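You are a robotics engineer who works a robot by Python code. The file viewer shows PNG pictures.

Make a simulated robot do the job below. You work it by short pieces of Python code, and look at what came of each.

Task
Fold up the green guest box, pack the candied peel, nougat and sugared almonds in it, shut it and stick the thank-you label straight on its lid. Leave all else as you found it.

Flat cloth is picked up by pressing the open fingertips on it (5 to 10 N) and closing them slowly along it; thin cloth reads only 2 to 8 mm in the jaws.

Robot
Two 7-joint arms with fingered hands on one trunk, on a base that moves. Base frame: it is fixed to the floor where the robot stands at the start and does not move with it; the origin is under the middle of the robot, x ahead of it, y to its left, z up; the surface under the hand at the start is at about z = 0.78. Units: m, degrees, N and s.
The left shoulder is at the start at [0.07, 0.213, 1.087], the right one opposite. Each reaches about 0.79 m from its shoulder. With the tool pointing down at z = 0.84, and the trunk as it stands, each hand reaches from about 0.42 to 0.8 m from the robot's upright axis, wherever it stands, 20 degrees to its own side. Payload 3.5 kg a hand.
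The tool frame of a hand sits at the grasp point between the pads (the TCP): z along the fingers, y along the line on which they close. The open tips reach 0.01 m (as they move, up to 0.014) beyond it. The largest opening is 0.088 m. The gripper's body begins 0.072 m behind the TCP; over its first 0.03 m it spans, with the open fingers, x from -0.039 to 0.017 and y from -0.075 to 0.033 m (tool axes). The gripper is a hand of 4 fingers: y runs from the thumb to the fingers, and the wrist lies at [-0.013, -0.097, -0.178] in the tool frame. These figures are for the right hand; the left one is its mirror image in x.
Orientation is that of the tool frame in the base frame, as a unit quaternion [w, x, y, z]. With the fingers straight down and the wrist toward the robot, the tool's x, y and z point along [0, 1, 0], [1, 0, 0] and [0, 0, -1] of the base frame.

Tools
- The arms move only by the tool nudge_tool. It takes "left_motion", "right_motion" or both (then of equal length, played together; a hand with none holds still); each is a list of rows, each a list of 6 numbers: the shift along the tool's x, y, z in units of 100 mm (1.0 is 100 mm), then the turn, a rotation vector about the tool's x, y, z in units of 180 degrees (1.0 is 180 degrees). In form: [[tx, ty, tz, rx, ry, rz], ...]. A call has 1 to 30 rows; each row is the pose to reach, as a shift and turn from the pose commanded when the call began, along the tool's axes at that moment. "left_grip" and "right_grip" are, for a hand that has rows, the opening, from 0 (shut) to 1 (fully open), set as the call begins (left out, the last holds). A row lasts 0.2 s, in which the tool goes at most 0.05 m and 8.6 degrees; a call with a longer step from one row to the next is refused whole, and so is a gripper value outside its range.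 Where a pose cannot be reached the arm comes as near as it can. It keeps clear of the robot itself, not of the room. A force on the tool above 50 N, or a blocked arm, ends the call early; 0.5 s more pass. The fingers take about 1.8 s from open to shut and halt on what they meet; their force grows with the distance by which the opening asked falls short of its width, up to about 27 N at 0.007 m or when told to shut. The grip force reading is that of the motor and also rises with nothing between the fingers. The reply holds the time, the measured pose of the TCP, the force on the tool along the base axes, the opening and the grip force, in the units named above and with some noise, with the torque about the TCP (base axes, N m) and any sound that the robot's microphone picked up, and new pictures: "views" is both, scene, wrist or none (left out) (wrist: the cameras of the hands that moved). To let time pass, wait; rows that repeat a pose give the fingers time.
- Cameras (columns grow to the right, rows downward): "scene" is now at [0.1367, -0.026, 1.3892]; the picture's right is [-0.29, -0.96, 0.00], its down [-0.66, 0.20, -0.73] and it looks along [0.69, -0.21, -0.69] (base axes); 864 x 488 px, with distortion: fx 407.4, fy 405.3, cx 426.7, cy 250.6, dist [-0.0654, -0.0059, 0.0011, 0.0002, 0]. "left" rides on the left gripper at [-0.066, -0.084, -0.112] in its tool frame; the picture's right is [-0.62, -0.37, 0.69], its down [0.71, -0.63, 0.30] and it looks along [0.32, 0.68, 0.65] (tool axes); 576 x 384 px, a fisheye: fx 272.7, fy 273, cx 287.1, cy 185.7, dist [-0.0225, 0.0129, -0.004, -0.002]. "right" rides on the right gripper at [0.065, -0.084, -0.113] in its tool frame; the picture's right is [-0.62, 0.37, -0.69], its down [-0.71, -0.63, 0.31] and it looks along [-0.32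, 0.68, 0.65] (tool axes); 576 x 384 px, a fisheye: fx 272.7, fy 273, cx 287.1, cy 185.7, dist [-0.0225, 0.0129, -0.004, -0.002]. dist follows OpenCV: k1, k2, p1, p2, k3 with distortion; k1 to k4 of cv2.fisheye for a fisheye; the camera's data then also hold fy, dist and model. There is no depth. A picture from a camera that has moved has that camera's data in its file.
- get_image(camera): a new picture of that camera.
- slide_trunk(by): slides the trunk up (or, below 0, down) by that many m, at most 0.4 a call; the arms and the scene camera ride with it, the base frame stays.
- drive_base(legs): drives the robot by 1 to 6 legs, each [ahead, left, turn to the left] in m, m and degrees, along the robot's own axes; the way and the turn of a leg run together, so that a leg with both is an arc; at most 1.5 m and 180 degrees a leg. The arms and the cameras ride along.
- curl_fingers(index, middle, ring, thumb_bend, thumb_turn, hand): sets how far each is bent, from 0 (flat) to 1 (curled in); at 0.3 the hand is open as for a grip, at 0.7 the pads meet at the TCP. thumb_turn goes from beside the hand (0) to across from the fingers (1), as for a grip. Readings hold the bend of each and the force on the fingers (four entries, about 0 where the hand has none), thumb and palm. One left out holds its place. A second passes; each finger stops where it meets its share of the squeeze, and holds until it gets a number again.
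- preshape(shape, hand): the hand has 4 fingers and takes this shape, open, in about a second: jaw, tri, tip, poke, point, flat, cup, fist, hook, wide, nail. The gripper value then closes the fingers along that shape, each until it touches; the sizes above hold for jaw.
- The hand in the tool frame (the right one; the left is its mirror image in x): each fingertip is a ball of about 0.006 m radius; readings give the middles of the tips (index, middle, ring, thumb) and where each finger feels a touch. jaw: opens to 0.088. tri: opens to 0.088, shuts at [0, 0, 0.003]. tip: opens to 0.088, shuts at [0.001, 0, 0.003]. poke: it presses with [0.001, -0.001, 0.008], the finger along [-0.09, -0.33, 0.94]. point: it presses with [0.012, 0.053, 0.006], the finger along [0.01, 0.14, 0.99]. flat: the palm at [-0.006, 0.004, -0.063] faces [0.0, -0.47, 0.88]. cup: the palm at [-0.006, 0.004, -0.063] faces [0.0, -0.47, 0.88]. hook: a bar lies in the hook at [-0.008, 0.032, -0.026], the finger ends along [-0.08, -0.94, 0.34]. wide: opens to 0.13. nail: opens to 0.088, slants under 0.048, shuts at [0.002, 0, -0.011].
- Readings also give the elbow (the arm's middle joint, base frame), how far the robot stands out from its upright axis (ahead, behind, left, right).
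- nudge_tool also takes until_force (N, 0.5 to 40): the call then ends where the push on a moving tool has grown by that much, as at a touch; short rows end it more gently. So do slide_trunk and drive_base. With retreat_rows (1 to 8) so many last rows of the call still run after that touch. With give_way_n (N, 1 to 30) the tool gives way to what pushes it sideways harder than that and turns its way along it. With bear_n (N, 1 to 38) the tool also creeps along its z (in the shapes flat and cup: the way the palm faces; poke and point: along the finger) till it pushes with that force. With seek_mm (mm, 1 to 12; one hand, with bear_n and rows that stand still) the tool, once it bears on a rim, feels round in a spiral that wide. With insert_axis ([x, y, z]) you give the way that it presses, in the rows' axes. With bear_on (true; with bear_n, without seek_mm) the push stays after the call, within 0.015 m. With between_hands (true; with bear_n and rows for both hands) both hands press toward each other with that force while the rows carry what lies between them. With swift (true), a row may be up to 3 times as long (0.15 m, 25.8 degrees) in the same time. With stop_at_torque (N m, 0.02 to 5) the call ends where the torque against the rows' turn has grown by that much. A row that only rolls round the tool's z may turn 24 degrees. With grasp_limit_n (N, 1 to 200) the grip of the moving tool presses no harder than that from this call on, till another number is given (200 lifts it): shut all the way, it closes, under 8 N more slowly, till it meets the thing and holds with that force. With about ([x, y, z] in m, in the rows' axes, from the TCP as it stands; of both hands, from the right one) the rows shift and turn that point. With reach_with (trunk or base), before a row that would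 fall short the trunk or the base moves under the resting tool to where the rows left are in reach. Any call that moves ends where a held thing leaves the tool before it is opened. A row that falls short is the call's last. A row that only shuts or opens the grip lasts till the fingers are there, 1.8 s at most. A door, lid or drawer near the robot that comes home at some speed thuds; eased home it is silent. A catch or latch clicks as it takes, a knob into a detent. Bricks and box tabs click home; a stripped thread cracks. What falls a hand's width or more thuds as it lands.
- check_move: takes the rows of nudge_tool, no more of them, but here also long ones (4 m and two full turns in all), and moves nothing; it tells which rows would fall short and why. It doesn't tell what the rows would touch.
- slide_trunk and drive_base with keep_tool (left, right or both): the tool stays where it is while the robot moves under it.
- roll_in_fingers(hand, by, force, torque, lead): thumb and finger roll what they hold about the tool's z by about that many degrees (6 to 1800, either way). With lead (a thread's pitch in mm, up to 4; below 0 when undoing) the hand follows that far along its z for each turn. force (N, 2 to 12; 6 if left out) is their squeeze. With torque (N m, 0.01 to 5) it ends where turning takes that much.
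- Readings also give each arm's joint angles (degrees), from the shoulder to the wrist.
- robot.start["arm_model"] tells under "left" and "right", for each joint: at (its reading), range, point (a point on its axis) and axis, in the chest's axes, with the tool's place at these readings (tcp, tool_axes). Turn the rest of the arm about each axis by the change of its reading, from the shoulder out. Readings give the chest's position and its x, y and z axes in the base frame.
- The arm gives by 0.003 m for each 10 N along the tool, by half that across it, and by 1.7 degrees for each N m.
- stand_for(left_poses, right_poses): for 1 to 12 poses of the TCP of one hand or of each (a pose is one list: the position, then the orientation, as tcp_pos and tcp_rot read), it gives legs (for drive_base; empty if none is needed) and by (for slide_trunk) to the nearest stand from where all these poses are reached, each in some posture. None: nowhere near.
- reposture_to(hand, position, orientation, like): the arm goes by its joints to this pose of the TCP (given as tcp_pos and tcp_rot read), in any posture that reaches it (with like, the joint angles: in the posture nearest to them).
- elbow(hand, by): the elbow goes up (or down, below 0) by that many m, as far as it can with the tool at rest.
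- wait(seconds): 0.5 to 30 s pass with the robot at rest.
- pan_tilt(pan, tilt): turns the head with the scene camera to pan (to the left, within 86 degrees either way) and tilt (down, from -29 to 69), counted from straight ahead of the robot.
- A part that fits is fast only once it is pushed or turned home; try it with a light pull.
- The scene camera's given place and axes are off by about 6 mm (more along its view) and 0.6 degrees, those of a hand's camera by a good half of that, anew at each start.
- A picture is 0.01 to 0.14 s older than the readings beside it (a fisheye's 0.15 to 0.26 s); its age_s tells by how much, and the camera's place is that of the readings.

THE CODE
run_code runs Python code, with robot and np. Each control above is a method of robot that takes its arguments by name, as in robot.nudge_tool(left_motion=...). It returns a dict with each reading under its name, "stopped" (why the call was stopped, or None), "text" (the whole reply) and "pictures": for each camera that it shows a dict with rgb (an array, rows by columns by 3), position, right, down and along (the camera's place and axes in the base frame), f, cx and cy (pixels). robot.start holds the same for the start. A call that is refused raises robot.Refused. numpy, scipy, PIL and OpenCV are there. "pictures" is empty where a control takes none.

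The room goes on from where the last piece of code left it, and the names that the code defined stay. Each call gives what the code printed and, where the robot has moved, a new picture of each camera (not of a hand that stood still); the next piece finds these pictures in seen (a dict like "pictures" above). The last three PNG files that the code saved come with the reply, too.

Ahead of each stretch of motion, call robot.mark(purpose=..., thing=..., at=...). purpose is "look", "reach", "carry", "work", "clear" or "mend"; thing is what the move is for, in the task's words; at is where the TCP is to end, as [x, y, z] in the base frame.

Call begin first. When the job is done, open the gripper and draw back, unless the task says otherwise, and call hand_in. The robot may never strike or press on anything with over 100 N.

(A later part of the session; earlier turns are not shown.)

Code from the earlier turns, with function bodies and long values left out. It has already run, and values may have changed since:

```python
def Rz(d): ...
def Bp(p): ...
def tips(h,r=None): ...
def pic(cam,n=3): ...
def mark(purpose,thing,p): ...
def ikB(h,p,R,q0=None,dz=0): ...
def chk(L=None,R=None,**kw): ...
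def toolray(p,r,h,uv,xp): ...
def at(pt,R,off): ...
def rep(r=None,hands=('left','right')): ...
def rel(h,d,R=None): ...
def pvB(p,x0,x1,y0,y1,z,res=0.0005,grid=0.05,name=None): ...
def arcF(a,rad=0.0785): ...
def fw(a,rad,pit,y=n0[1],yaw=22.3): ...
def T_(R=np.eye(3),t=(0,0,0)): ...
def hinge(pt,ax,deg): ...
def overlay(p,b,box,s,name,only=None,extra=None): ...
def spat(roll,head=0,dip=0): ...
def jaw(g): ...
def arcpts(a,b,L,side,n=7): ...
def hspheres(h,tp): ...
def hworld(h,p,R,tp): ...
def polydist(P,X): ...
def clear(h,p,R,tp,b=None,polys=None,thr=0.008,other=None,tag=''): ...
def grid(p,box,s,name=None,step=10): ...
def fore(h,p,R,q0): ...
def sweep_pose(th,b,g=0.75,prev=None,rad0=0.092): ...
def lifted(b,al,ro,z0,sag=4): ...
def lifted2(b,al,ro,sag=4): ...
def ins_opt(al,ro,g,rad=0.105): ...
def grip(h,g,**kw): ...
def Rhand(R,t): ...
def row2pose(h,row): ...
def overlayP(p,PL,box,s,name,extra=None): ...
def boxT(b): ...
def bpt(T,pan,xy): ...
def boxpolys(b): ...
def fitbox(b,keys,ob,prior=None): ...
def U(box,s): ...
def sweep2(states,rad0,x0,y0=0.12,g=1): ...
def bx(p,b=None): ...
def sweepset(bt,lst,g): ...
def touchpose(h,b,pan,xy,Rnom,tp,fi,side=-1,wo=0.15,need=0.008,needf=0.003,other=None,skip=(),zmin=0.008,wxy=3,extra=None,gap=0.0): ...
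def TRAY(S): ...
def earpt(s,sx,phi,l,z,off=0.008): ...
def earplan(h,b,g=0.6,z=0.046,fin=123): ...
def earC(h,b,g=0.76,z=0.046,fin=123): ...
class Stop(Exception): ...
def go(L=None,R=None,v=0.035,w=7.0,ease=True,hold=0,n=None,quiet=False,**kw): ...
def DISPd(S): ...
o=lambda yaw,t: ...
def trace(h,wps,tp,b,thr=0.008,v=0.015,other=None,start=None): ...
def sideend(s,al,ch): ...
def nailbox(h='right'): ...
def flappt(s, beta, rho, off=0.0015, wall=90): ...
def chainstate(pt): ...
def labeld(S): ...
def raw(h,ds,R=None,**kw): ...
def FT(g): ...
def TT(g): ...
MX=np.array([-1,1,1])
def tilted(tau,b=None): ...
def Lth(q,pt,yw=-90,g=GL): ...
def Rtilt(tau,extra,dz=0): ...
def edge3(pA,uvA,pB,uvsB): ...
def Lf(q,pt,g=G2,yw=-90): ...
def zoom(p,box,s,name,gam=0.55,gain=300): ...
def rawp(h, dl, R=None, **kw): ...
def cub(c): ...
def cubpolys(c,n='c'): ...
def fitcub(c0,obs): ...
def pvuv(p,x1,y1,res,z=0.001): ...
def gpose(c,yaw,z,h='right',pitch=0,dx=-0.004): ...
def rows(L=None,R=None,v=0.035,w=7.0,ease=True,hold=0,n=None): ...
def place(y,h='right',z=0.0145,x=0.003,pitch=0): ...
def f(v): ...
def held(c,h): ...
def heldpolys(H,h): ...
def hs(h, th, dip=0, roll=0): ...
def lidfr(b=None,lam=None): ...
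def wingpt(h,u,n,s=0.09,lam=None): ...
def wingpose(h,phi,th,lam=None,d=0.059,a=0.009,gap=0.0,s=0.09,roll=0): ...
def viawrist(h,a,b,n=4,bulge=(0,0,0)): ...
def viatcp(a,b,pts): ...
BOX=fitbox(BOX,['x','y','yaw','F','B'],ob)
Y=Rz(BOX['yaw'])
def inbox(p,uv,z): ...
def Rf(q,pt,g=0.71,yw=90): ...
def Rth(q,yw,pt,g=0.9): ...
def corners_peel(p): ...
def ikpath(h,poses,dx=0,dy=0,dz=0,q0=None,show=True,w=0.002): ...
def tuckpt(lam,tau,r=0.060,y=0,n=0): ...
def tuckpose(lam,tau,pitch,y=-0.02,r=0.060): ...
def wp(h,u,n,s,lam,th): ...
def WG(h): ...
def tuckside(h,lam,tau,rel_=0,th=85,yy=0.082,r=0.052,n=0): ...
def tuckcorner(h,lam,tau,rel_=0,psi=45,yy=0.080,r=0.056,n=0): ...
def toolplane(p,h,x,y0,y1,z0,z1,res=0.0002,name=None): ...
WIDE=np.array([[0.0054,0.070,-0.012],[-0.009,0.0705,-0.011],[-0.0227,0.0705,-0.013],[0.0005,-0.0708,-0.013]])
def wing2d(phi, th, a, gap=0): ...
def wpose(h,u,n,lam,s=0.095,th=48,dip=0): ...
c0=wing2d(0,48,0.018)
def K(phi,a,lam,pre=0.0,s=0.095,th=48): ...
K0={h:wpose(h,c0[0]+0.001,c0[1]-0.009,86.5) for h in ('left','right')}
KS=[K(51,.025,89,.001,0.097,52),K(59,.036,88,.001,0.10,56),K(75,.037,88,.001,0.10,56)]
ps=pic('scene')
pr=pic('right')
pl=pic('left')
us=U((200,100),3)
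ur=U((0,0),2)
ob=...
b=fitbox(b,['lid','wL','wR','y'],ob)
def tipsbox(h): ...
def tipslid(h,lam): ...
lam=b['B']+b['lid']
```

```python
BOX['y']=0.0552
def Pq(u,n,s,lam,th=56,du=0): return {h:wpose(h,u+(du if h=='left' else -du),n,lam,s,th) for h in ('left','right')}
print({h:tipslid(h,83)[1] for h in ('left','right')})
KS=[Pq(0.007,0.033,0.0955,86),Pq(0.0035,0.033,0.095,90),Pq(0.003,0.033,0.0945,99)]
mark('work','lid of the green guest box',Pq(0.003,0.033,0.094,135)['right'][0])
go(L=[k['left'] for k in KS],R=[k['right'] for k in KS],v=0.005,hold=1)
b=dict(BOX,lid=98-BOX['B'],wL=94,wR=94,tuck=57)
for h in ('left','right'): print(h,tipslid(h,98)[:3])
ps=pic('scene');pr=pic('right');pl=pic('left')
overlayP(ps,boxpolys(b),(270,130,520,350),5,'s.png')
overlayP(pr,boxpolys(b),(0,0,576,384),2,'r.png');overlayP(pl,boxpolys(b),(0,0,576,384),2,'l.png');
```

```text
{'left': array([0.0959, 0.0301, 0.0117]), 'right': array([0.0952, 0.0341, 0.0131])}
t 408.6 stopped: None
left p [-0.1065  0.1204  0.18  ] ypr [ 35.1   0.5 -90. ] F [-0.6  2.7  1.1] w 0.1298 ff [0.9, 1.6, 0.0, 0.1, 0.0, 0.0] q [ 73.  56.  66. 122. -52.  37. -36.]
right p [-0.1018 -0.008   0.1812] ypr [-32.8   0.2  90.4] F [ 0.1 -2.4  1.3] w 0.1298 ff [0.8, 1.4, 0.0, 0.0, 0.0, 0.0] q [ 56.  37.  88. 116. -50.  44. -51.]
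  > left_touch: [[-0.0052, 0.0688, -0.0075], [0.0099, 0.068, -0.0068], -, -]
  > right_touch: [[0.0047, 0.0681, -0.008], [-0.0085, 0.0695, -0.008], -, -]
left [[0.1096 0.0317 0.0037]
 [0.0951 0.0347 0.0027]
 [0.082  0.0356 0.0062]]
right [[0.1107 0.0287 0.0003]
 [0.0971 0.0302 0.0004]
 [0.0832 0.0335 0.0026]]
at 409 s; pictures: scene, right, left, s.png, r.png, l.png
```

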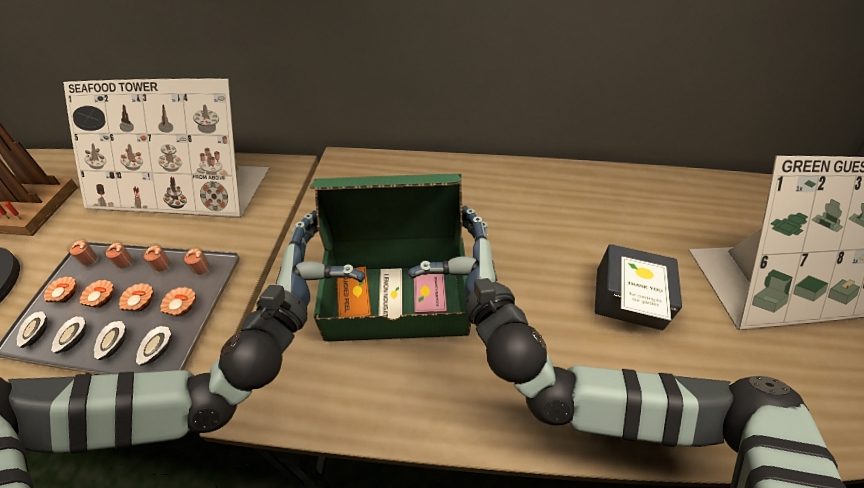

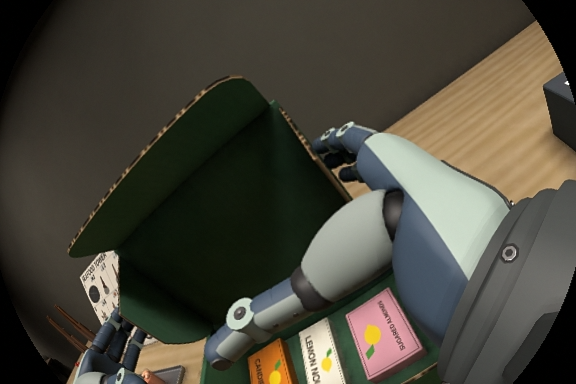

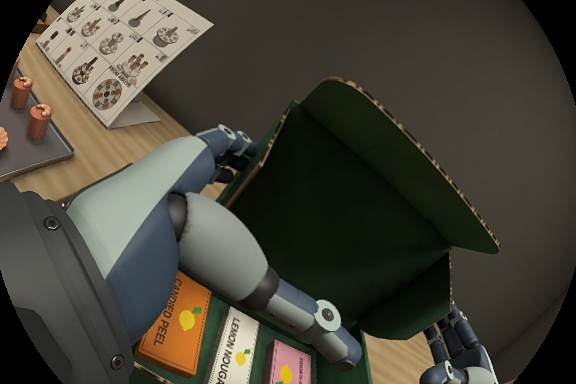

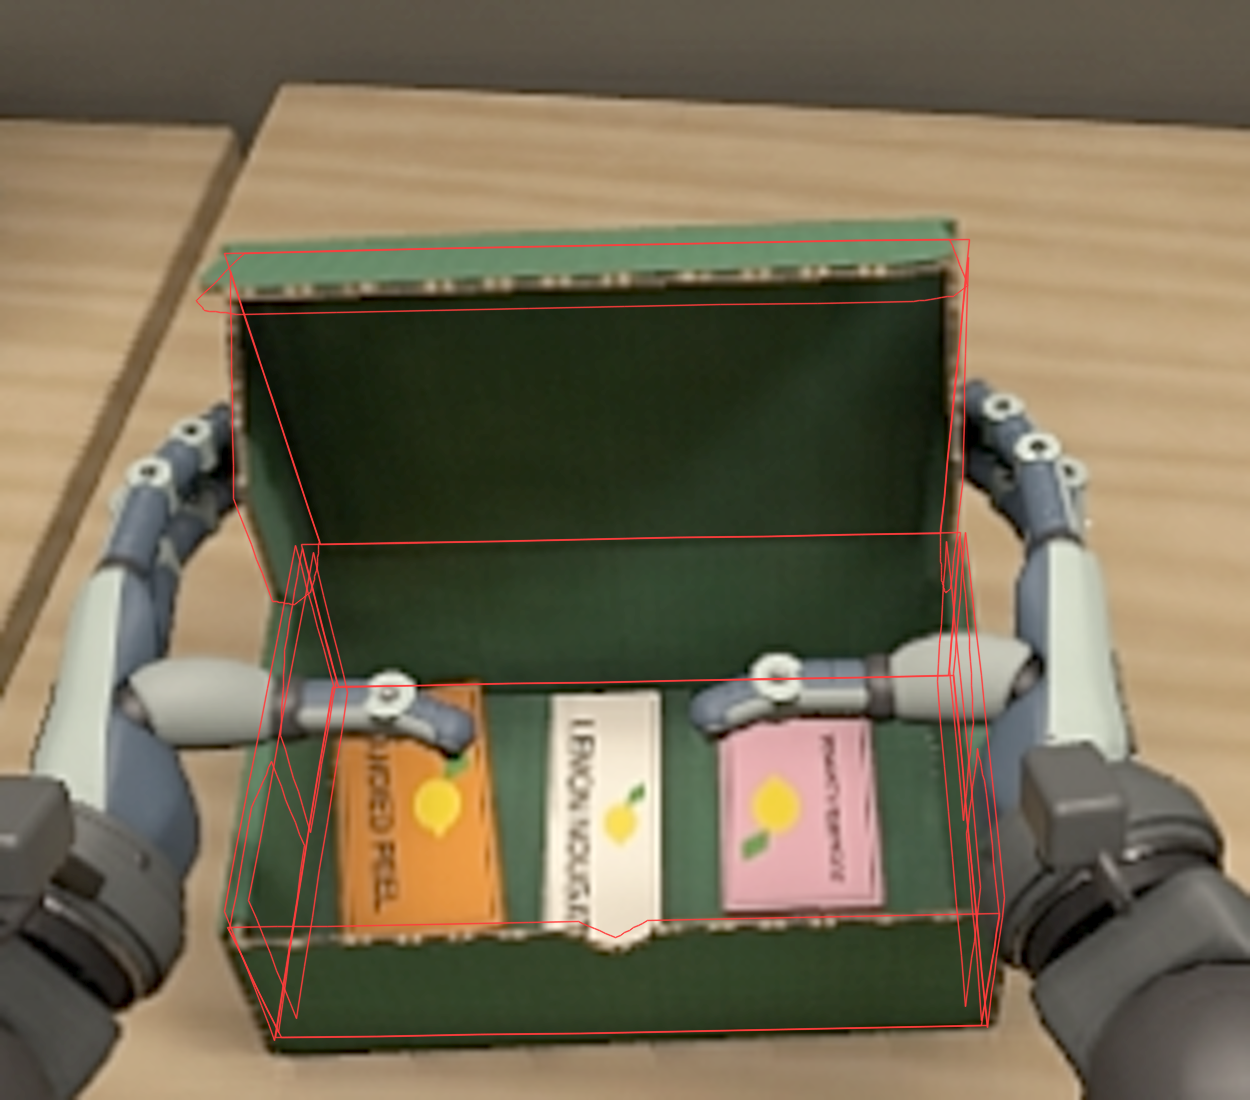

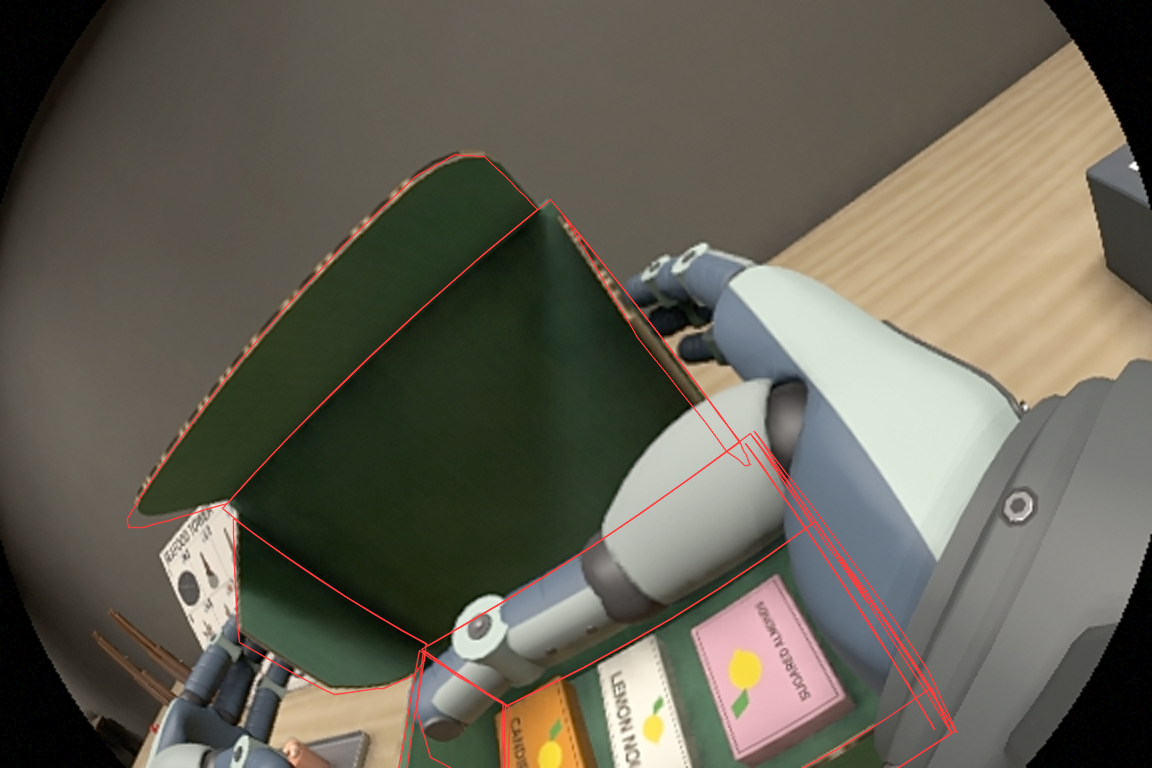

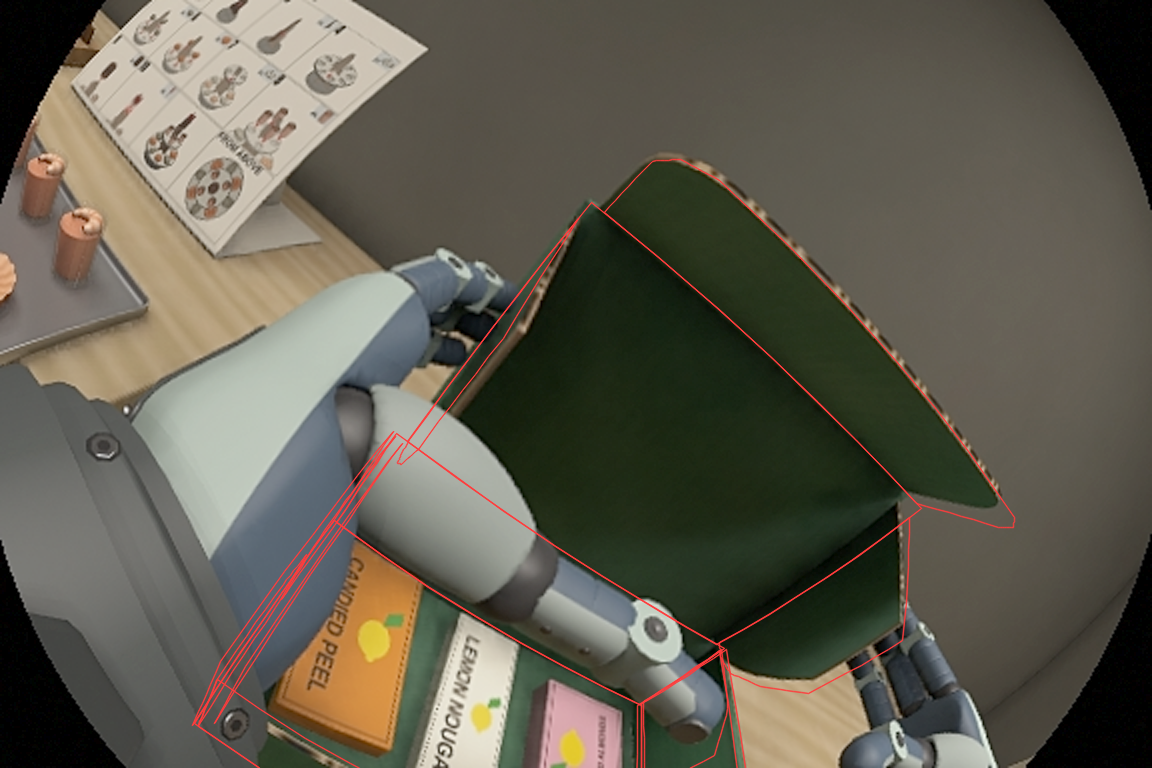

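```python
us=U((270,130),5);ur=U((0,0),2)
ob=[(ps,'lid',(0.306,0.111),us(220,247)),(ps,'lid',(0.306,-0.111),us(957,219)),(ps,'base',(-0.078,0.121),us(271,1052)),(ps,'base',(-0.078,-0.121),us(989,1028)),(ps,'F',(-0.156,0.118),us(229,944)),
(ps,'wL',(0.22,0.179),us(281,601)),(ps,'wL',(0.274,0.179),us(243,503)),
(pr,'wL',(0.274,0.179),ur(241,630)),(pr,'wL',(0.22,0.179),ur(332,686)),(pr,'lid',(0.306,0.111),ur(233,504)),(pr,'wR',(0.274,-0.179),ur(633,318)),(pr,'lid',(0.306,-0.111),ur(548,203)),
(pl,'wR',(0.274,-0.179),ur(901,621)),(pl,'wR',(0.22,-0.179),ur(808,680)),(pl,'lid',(0.306,-0.111),ur(904,495)),(pl,'wL',(0.274,0.179),ur(526,331)),(pl,'lid',(0.306,0.111),ur(592,203))]
b2=fitbox(b,['x','y','yaw','lid','wL','wR'],ob)
b3=fitbox(b,['x','y','yaw','lid','wL','wR','al'],ob)
b4=fitbox(b,['x','y','yaw','lid','wL'],ob[:7])
```

```text
{'x': -0.0849, 'y': 0.0553, 'yaw': 2.5626, 'lid': 6.062, 'wL': 97.3393, 'wR': 93.4578} res [1.  1.  1.3 2.2 1.9 1.8 4.4 1.5 0.8 5.2 3.5 2.9 1.7 1.9 4.4 1.7 3.2]
{'x': -0.0895, 'y': 0.055, 'yaw': 2.5829, 'lid': 6.6012, 'wL': 96.8499, 'wR': 92.9084, 'al': 2.3807} res [1.1 0.6 0.7 1.7 2.2 1.5 4.9 1.3 1.5 2.  2.5 0.6 0.5 1.5 1.1 2.5 3.4]
{'x': -0.0876, 'y': 0.0561, 'yaw': 2.4673, 'lid': 6.4583, 'wL': 97.8619} res [1.1 1.2 0.5 0.7 0.4 0.3 2.5]
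at 409 s; pictures: none, as the robot has not moved
```

```python
BOX.update(x=-0.087,y=0.0557,yaw=2.5);Y=Rz(BOX['yaw'])
lam0=95.7
T0={h:tipslid(h,lam0)[1] for h in ('left','right')};print(T0)
um=(T0['left'][2]+T0['right'][2])/2
def arc(lam,dr,du=0,th=56):
    out={}
    for h in ('left','right'):
        s,n,_=T0[h];k=1-dr/np.hypot(s,n);out[h]=wpose(h,um+du,n*k,lam,s*k,th)
    return out
KS=[arc(100,0.001),arc(106,0.002,-0.0002),arc(112,0.0025,-0.0003),arc(118,0.0025,-0.0004)]
go(L=[k['left'] for k in KS],R=[k['right'] for k in KS],v=0.006,hold=1)
b=dict(BOX,lid=116-BOX['B'],wL=95,wR=95,tuck=57)
for h in ('left','right'): print(h,tipslid(h,116)[:3])
ps=pic('scene');pr=pic('right');pl=pic('left')
overlayP(ps,boxpolys(b),(270,130,520,350),5,'s.png')
overlayP(pr,boxpolys(b),(0,0,576,384),2,'r.png');overlayP(pl,boxpolys(b),(0,0,576,384),2,'l.png');
```

```text
{'left': array([0.0932, 0.0336, 0.0013]), 'right': array([0.0958, 0.0348, 0.0018])}
t 411.4 stopped: None
left p [-0.1381  0.1159  0.1536] ypr [ 36.4  -0.  -89.8] F [-0.1  1.   0.2] w 0.1298 ff [0.1, 0.9, 0.1, 0.1, 0.0, 0.2] q [ 66.  53.  64. 125. -65.  36. -47.]
right p [-0.1323 -0.0097  0.1549] ypr [-31.2  -0.1  90. ] F [ 0.2 -1.9  0.9] w 0.1293 ff [0.0, 1.1, 0.0, 0.1, 0.0, 0.0] q [ 52.  38.  84. 119. -57.  40. -57.]
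  > left_touch: [-, [0.0091, 0.0678, -0.0063], -, -]
  > right_touch: [-, [-0.0088, 0.0687, -0.0072], -, -]
left [[0.102  0.0332 0.0002]
 [0.0888 0.0389 0.0005]
 [0.077  0.0456 0.0026]]
right [[0.1033 0.0319 0.0015]
 [0.0909 0.0374 0.0007]
 [0.0788 0.0449 0.003 ]]
at 411 s; pictures: scene, right, left, s.png, r.png, l.png
```

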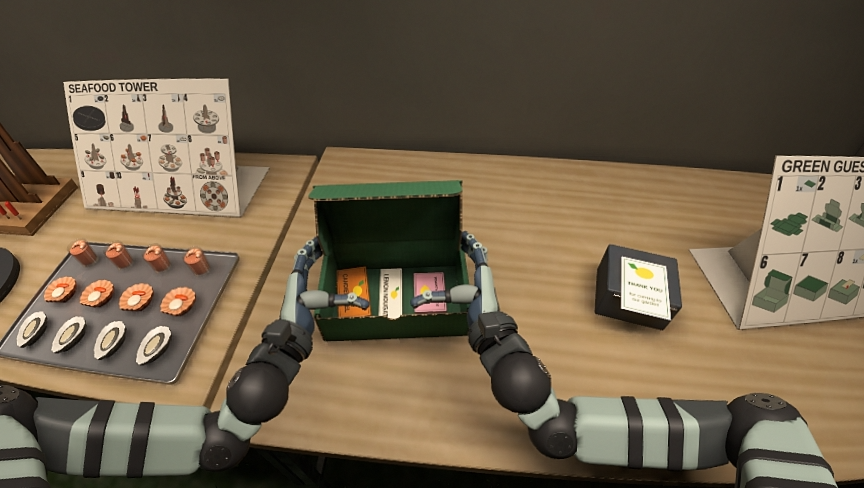

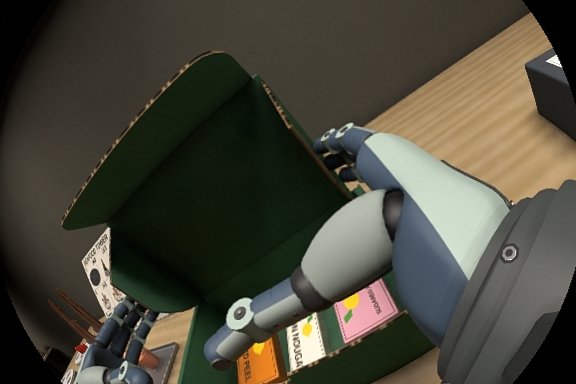

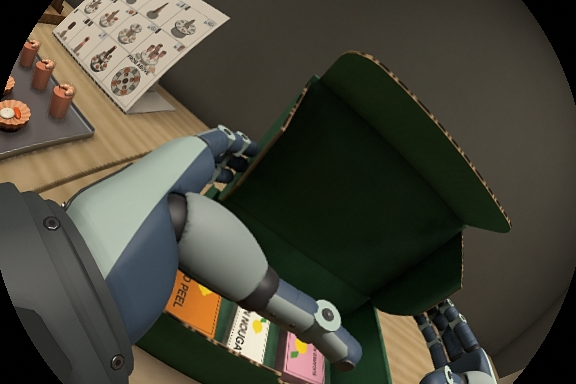

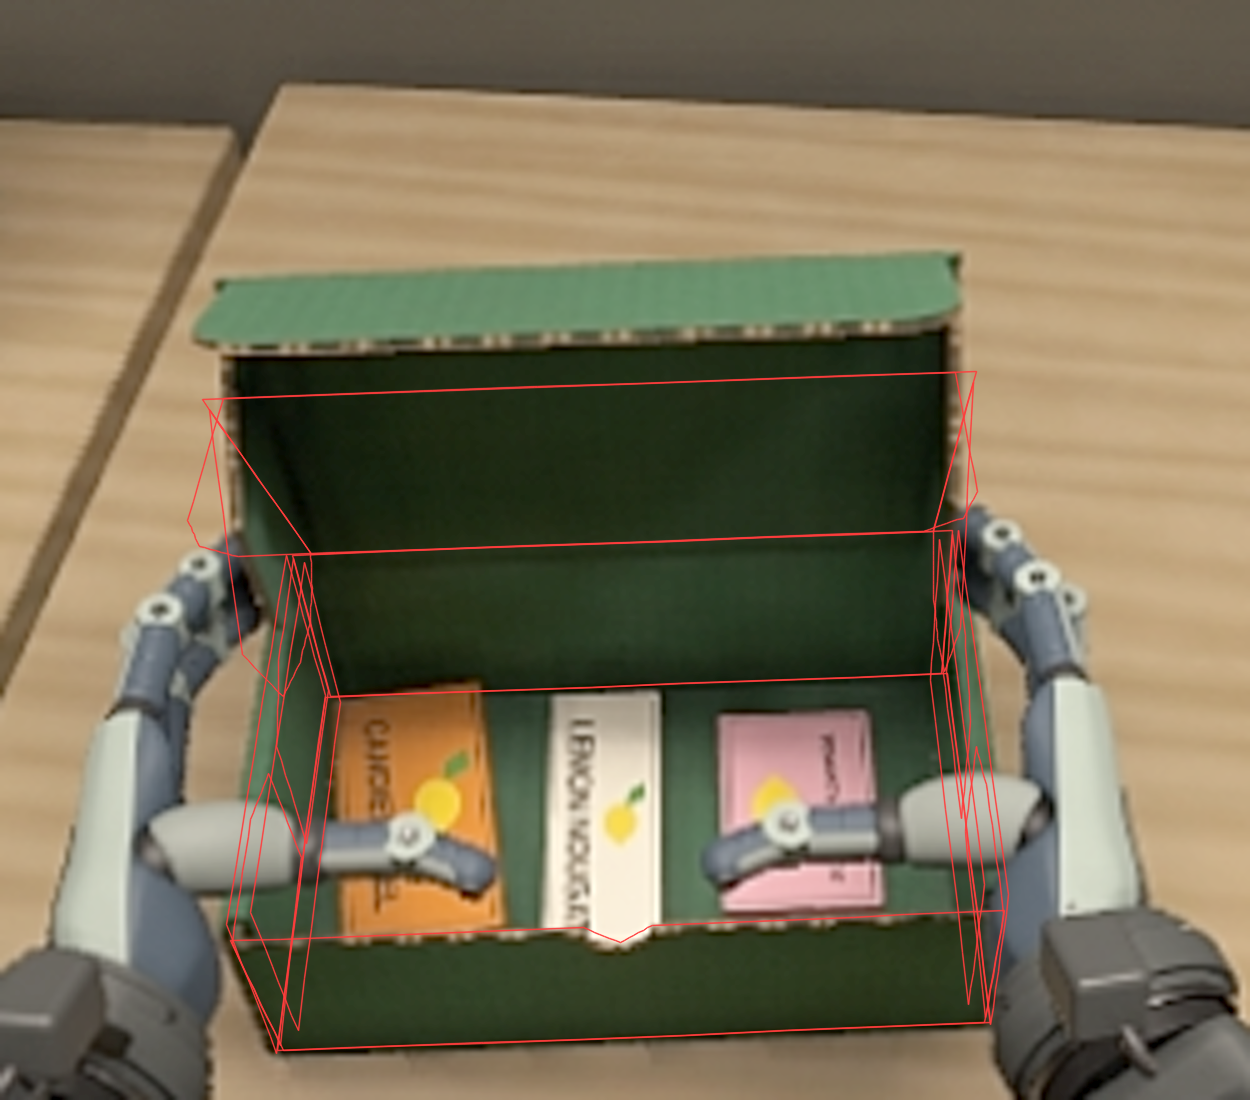

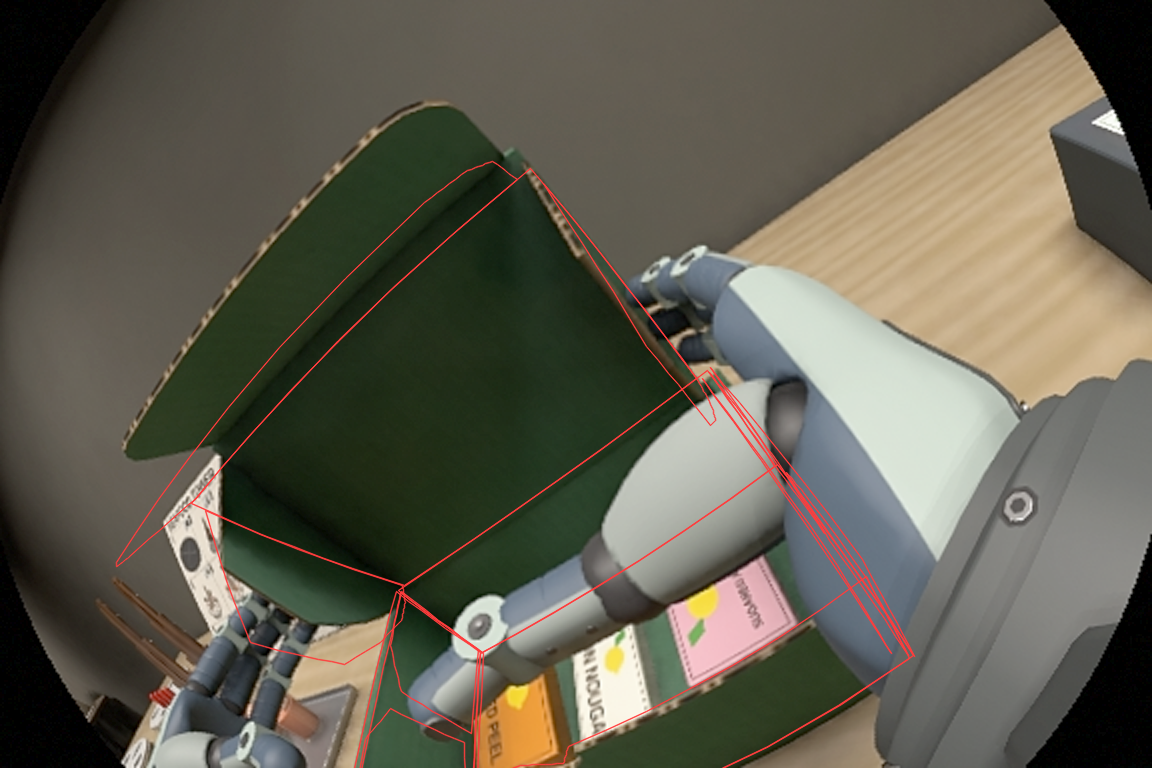

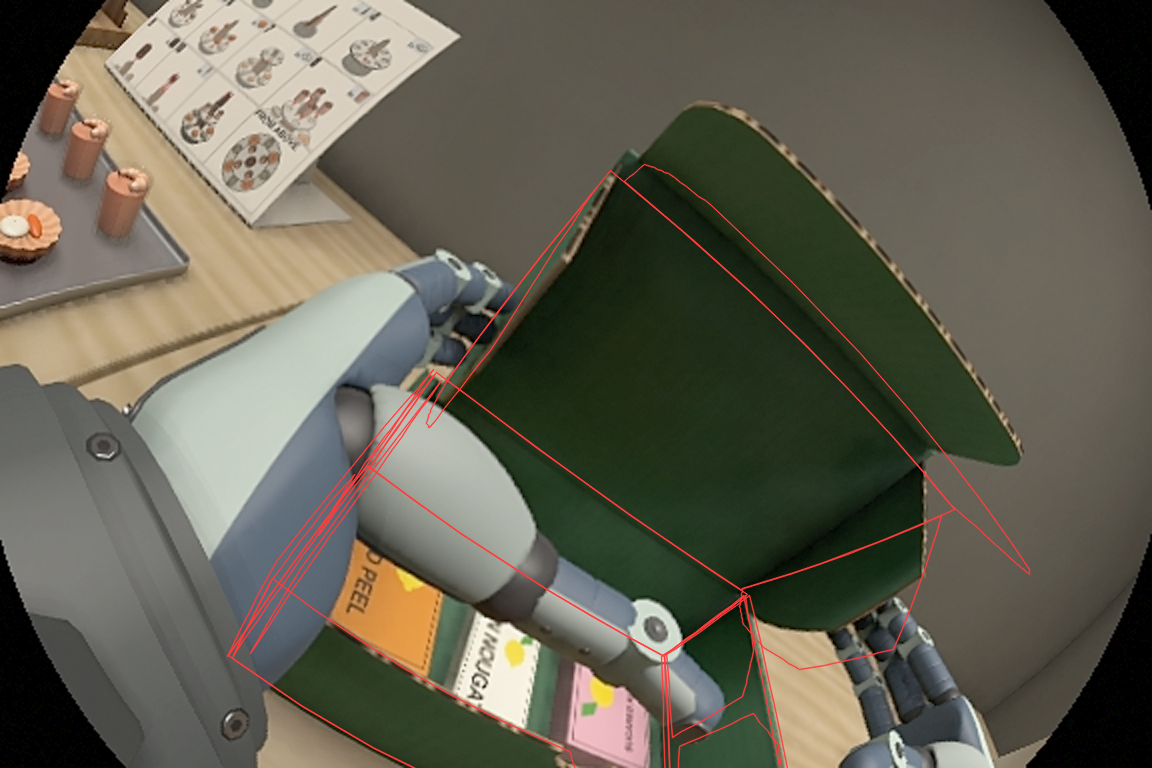

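```python
us=U((270,130),5)
ob=[(ps,'lid',(0.306,0.111),us(215,282)),(ps,'lid',(0.306,-0.111),us(961,254)),(ps,'base',(-0.078,0.121),us(271,1052)),(ps,'base',(-0.078,-0.121),us(989,1027)),(ps,'F',(-0.156,0.118),us(229,944))]
b4=fitbox(b,['x','y','yaw','lid'],ob)
for h in ('left','right'): print(h,tipslid(h,b4['B']+b4['lid'])[:3])
QR=np.array([-0.0227,0.066,-0.0245]);FD=np.array([0,0.42,0.907])
def hook(h,lam,th,s=0.074,pre=0.0,out=0.0,dip=0,roll=0):
    sg=1 if h=='left' else -1;R=hs(h,th,dip,roll);H,es,en=lidfr(lam=lam)
    f=Y.T@R@FD;m=np.cross(es,f);m/=np.linalg.norm(m)
    if m@(-en+np.array([0,sg,0]))<0: m=-m
    c=H+s*es+np.array([0,sg*(0.112+out),0])+(0.0068-pre)*m
    return at(bx(c),R,QR*(MX if h=='left' else 1))
SEQ=[(85,49,0,0),(95,49,0.001,0),(108,49,0.0015,0),(120,52,0.0015,0),(130,64,0.0015,0),(138,78,0.001,0),(145,88,0.001,0)]
for lam,th,pre,_ in SEQ:
    bb=dict(BOX,lid=lam-BOX['B'],wL=92,wR=92,tuck=57)
    L_=hook('left',lam,th,pre=pre);R_=hook('right',lam,th,pre=pre)
    clear('left',*L_,WIDE,bb,thr=0.015,other=('right',*R_,WIDE),tag=str((lam,th)))
ikpath('left',[hook('left',l,t,pre=p) for l,t,p,_ in SEQ]);ikpath('right',[hook('right',l,t,pre=p) for l,t,p,_ in SEQ])
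```

```text
{'x': -0.0877, 'y': 0.0562, 'yaw': 2.3842, 'lid': 11.2322} res [1.  0.5 0.4 0.6 0.5]
left [[0.0893 0.0593 0.0002]
 [0.0752 0.0613 0.0005]
 [0.062  0.0646 0.0026]]
right [[0.091  0.0584 0.0015]
 [0.0775 0.0604 0.0007]
 [0.0638 0.0644 0.003 ]]
(85, 49) left palm-wL -2, idxT-lid -0, idxT-wL -0, rngT-lid 3, rngT-wL 3, midT-lid 3, midT-wL 3, idx-wL 6, rng-wL 8
(95, 49) left palm-wL -3, idxT-wL 1, idxT-lid 1, rngT-wL 2, rngT-lid 2, midT-wL 3, midT-lid 3, idx-wL 5, idx-lid 6
(108, 49) left palm-wL -7, rngT-lid 2, rngT-wL 2, midT-lid 4, midT-wL 4, idx-wL 5, idx-lid 5, idxT-wL 5, idxT-lid 5
(120, 52) left palm-wL -4, rngT-lid 2, rngT-wL 2, midT-wL 6, midT-lid 6, idx-lid 7, idx-wL 7, rng-wL 9, mid-lid 10
(130, 64) left rngT-wL 1, rngT-lid 1, midT-lid 8, midT-wL 8, rng-wL 10, rng-lid 10, thb-tuck 11, palm-wL 12, mid-wL 12
(138, 78) left thbT-tuck -3, thb-tuck -0, rngT-lid 1, rngT-wL 1, rng-lid 10, rng-wL 10, midT-wL 10, midT-lid 10, mid-wL 14
(145, 88) left rngT-lid -0, rngT-wL -0, thbT-tuck 4, rng-wL 10, rng-lid 10, midT-lid 11, midT-wL 11, thb-tuck 14
l [-0.036  0.114  0.177] [ 72  45  74 106 -47  45 -30] err 0.0 0.0 elbow [-0.37  0.4   0.24] sw 0.39
l [-0.049  0.113  0.178] [ 71  45  73 109 -50  46 -33] err 0.0 0.0 elbow [-0.37  0.41  0.23] sw 0.377
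l [-0.066  0.112  0.175] [ 69  46  72 112 -56  47 -39] err 0.0 0.0 elbow [-0.38  0.41  0.23] sw 0.364
l [-0.083  0.113  0.169] [ 69  49  71 115 -56  43 -39] err 0.0 0.0 elbow [-0.39  0.42  0.23] sw 0.353
l [-0.105  0.12   0.163] [ 72  57  67 117 -44  27 -28] err 0.0 0.0 elbow [-0.42  0.45  0.25] sw 0.352
l [-0.123  0.131  0.157] [ 76  63  65 112 -35   6 -19] err 0.0 0.0 elbow [-0.44  0.47  0.27] sw 0.372
l [-0.135  0.141  0.151] [ 78  65  64 106 -32 -10 -15] err 0.0 0.0 elbow [-0.44  0.47  0.27] sw 0.395
r [-0.031  0.002  0.177] [ 58  28  94  99 -41  44 -43] err 0.0 0.0 elbow [-0.35 -0.32  0.17] sw 0.419
r [-0.044  0.002  0.178] [ 57  29  93 102 -45  45 -46] err 0.0 0.0 elbow [-0.36 -0.33  0.17] sw 0.408
r [-0.061  0.002  0.175] [ 56  29  91 105 -49  46 -51] err 0.0 0.0 elbow [-0.36 -0.33  0.16] sw 0.394
r [-0.078 -0.001  0.169] [ 55  32  90 108 -48  43 -50] err 0.0 0.0 elbow [-0.37 -0.34  0.16] sw 0.382
r [-0.099 -0.01   0.163] [ 58  42  89 112 -34  31 -36] err 0.0 0.0 elbow [-0.38 -0.39  0.19] sw 0.374
r [-0.117 -0.023  0.157] [ 62  50  87 109 -24  11 -26] err 0.0 0.0 elbow [-0.4  -0.42  0.21] sw 0.385
r [-0.128 -0.033  0.151] [ 64  52  86 105 -19  -4 -22] err 0.0 0.0 elbow [-0.4  -0.43  0.22] sw 0.404
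at 411 s; pictures: none, as the robot has not moved
```

```python
BOX.update(x=-0.0875,y=0.056,yaw=2.4);Y=Rz(BOX['yaw'])
SEQ=[(85,49,0.000,0,0.086),(95,49,0.0015,0,0.084),(108,50,0.002,0,0.082),(118,53,0.002,-2,0.080),(125,64,0.0015,-6,0.079),(131,78,0.001,-10,0.078),(138,90,0.001,-13,0.077),(146,95,0.001,-15,0.076)]
def HK(h,q): lam,th,pre,ro,s=q;return hook(h,lam,th,s,pre,roll=ro)
for q in SEQ:
    bb=dict(BOX,lid=q[0]-BOX['B'],wL=92,wR=92,tuck=57)
    L_=HK('left',q);R_=HK('right',q)
    clear('left',*L_,WIDE,bb,thr=0.02,other=('right',*R_,WIDE),tag=str(q[:2]))
# way in: wings spring open to about 65 deg, lid back to about 88
def WIN(h): return [wpose(h,0.016,0.058,97,0.082,56),wpose(h,0.028,0.040,90,0.092,53),wpose(h,0.034,0.012,87,0.098,50),hook(h,85,49,0.086,0,0.026),hook(h,85,49,0.086,0,0.004)]
for h in ('left',):
    for w_,(lam,ph) in zip(WIN(h),((96,80),(89,66),(87,64),(87,70),(87,88))):
        clear(h,*w_,WIDE,dict(BOX,lid=lam-BOX['B'],wL=ph,wR=ph,tuck=57),thr=0.015,tag=str((lam,ph)))
ikpath('left',WIN('left')+[HK('left',q) for q in SEQ[3:]]);ikpath('right',WIN('right')+[HK('right',q) for q in SEQ[3:]])
```

```text
(85, 49) left palm-wL -2, idxT-lid -0, idxT-wL -0, rngT-lid 3, rngT-wL 3, midT-lid 3, midT-wL 3, idx-wL 6, rng-wL 8
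(95, 49) left palm-wL -3, idxT-lid 0, idxT-wL 0, rngT-wL 2, rngT-lid 2, midT-wL 3, midT-lid 3, idx-wL 5, idx-lid 6
(108, 50) left palm-wL -5, rngT-wL 1, rngT-lid 1, midT-lid 4, midT-wL 4, idx-wL 4, idx-lid 4, idxT-lid 5, idxT-wL 5
(118, 53) left palm-wL -2, rngT-lid 1, rngT-wL 1, midT-wL 5, midT-lid 5, idx-lid 6, idx-wL 6, idxT-wL 8, idxT-lid 8
(125, 64) left rngT-lid 1, rngT-wL 1, midT-wL 7, midT-lid 7, idx-wL 9, idx-lid 9, rng-wL 10, rng-lid 10, idxT-lid 10
(131, 78) left rngT-lid 1, rngT-wL 1, midT-lid 8, midT-wL 8, rng-wL 11, rng-lid 11, idxT-wL 12, idxT-lid 12, idx-lid 12
(138, 90) left rngT-lid 1, rngT-wL 1, midT-lid 9, midT-wL 9, rng-wL 10, rng-lid 10, mid-lid 14, mid-wL 14, idxT-lid 14
(146, 95) left rngT-wL 0, rngT-lid 0, midT-wL 10, midT-lid 10, rng-wL 10, rng-lid 10, mid-wL 15, mid-lid 15, idxT-lid 17
(96, 80) left midT-wL -3, idxT-wL -2, rngT-wL -1, idx-wL 14
(89, 66) left idxT-wL 1, midT-wL 1, rngT-wL 2, idx-wL 7, rng-wL 11, mid-wL 12
(87, 64) left idx-wL 15
(87, 70) left palm-wL -1, idx-wL 10, rng-wL 11, mid-wL 12
(87, 88) left palm-wL -3, idxT-lid 5, idxT-wL 5, idx-wL 7, rng-wL 8, rngT-lid 8, rngT-wL 8, midT-lid 8, midT-wL 8
l [-0.132  0.132  0.164] [ 69  57  64 125 -60  36 -42] err 0.0 0.0 elbow [-0.42  0.45  0.24] sw 0.316
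l [-0.102  0.143  0.182] [ 73  57  67 121 -54  40 -36] err 0.0 0.0 elbow [-0.41  0.45  0.25] sw 0.33
l [-0.066  0.148  0.188] [ 75  54  69 115 -48  43 -30] err 0.0 0.0 elbow [-0.4   0.44  0.26] sw 0.357
l [-0.036  0.141  0.189] [ 76  50  71 109 -43  44 -25] err 0.0 0.0 elbow [-0.38  0.42  0.26] sw 0.383
l [-0.035  0.119  0.189] [ 76  46  71 108 -45  46 -27] err 0.0 0.0 elbow [-0.37  0.41  0.25] sw 0.385
l [-0.086  0.112  0.173] [ 71  49  68 116 -57  41 -40] err 0.0 0.0 elbow [-0.39  0.42  0.24] sw 0.351
l [-0.105  0.119  0.163] [ 73  55  64 114 -51  24 -34] err 0.0 0.0 elbow [-0.41  0.44  0.25] sw 0.359
l [-0.122  0.131  0.154] [ 75  60  61 107 -46   2 -27] err 0.0 0.0 elbow [-0.42  0.46  0.26] sw 0.386
l [-0.136  0.144  0.144] [ 75  60  60  98 -47 -17 -22] err 0.0 0.0 elbow [-0.42  0.46  0.26] sw 0.419
l [-0.145  0.149  0.133] [ 73  58  60  92 -50 -25 -20] err 0.0 0.0 elbow [-0.42  0.45  0.25] sw 0.436
r [-0.125 -0.023  0.164] [ 54  41  85 119 -53  40 -52] err 0.0 0.0 elbow [-0.39 -0.38  0.17] sw 0.34
r [-0.095 -0.031  0.182] [ 57  40  88 116 -48  43 -48] err 0.0 0.0 elbow [-0.38 -0.38  0.18] sw 0.354
r [-0.059 -0.033  0.188] [ 59  37  91 109 -43  45 -43] err 0.0 0.0 elbow [-0.37 -0.37  0.19] sw 0.381
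r [-0.029 -0.024  0.189] [ 61  33  93 102 -38  44 -39] err 0.0 0.0 elbow [-0.36 -0.35  0.19] sw 0.409
r [-0.03  -0.002  0.189] [ 61  30  92 100 -40  46 -41] err 0.0 0.0 elbow [-0.35 -0.33  0.19] sw 0.415
r [-0.081 -0.     0.173] [ 57  33  88 109 -50  43 -50] err 0.0 0.0 elbow [-0.36 -0.35  0.17] sw 0.38
r [-0.099 -0.009  0.163] [ 59  41  84 110 -41  28 -42] err 0.0 0.0 elbow [-0.38 -0.38  0.19] sw 0.379
r [-0.116 -0.022  0.154] [ 62  47  81 105 -34   7 -35] err 0.0 0.0 elbow [-0.39 -0.41  0.21] sw 0.398
r [-0.129 -0.035  0.144] [ 63  49  80  98 -32 -13 -30] err 0.0 0.0 elbow [-0.39 -0.41  0.21] sw 0.426
r [-0.137 -0.041  0.133] [ 62  48  79  93 -33 -22 -30] err 0.0 0.0 elbow [-0.39 -0.41  0.21] sw 0.441
at 411 s; pictures: none, as the robot has not moved
```

```python
def WIN(h): return [wpose(h,0.008,0.055,93,0.080,55),wpose(h,0.024,0.046,87,0.088,53),wpose(h,0.040,0.022,85,0.096,51),hook(h,82,49,0.086,0,0.040),hook(h,82,49,0.086,0,0.032),hook(h,84,49,0.086,0,0.016),hook(h,86,49,0.086,0,0.003)]
mark('mend','wings and lid of the green guest box',WIN('right')[-1][0])
go(L=WIN('left'),R=WIN('right'),v=0.010,hold=1)
b=dict(BOX,lid=88-BOX['B'],wL=90,wR=90,tuck=57)
for h in ('left','right'): print(h,tipslid(h,88)[:3])
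ps=pic('scene');pr=pic('right');pl=pic('left')
overlayP(ps,boxpolys(b),(270,130,520,350),5,'s.png')
overlayP(pr,boxpolys(b),(0,0,576,384),2,'r.png');overlayP(pl,boxpolys(b),(0,0,576,384),2,'l.png');
```

```text
t 416.1 stopped: None
left p [-0.0354  0.1171  0.1891] ypr [ 42.9  -0.1 -90. ] F [ 0.2  0.9 -0.3] w 0.1298 ff [0.0, 0.0, 0.1, 0.0, 0.0, 0.8] q [ 76.  46.  70. 108. -46.  46. -27.]
right p [-0.0319 -0.0001  0.1895] ypr [-38.6  -0.   89.8] F [-0.5 -1.5  0.5] w 0.1293 ff [0.0, 0.0, 0.0, 0.0, 0.0, 1.0] q [ 62.  29.  91. 101. -42.  47. -42.]
left [[ 0.1132 -0.0186  0.0024]
 [ 0.0998 -0.019   0.0032]
 [ 0.0853 -0.0191  0.0047]]
right [[ 0.1142 -0.0168  0.0026]
 [ 0.1007 -0.0178  0.002 ]
 [ 0.0864 -0.0166  0.0041]]
at 416 s; pictures: scene, right, left, s.png, r.png, l.png
```

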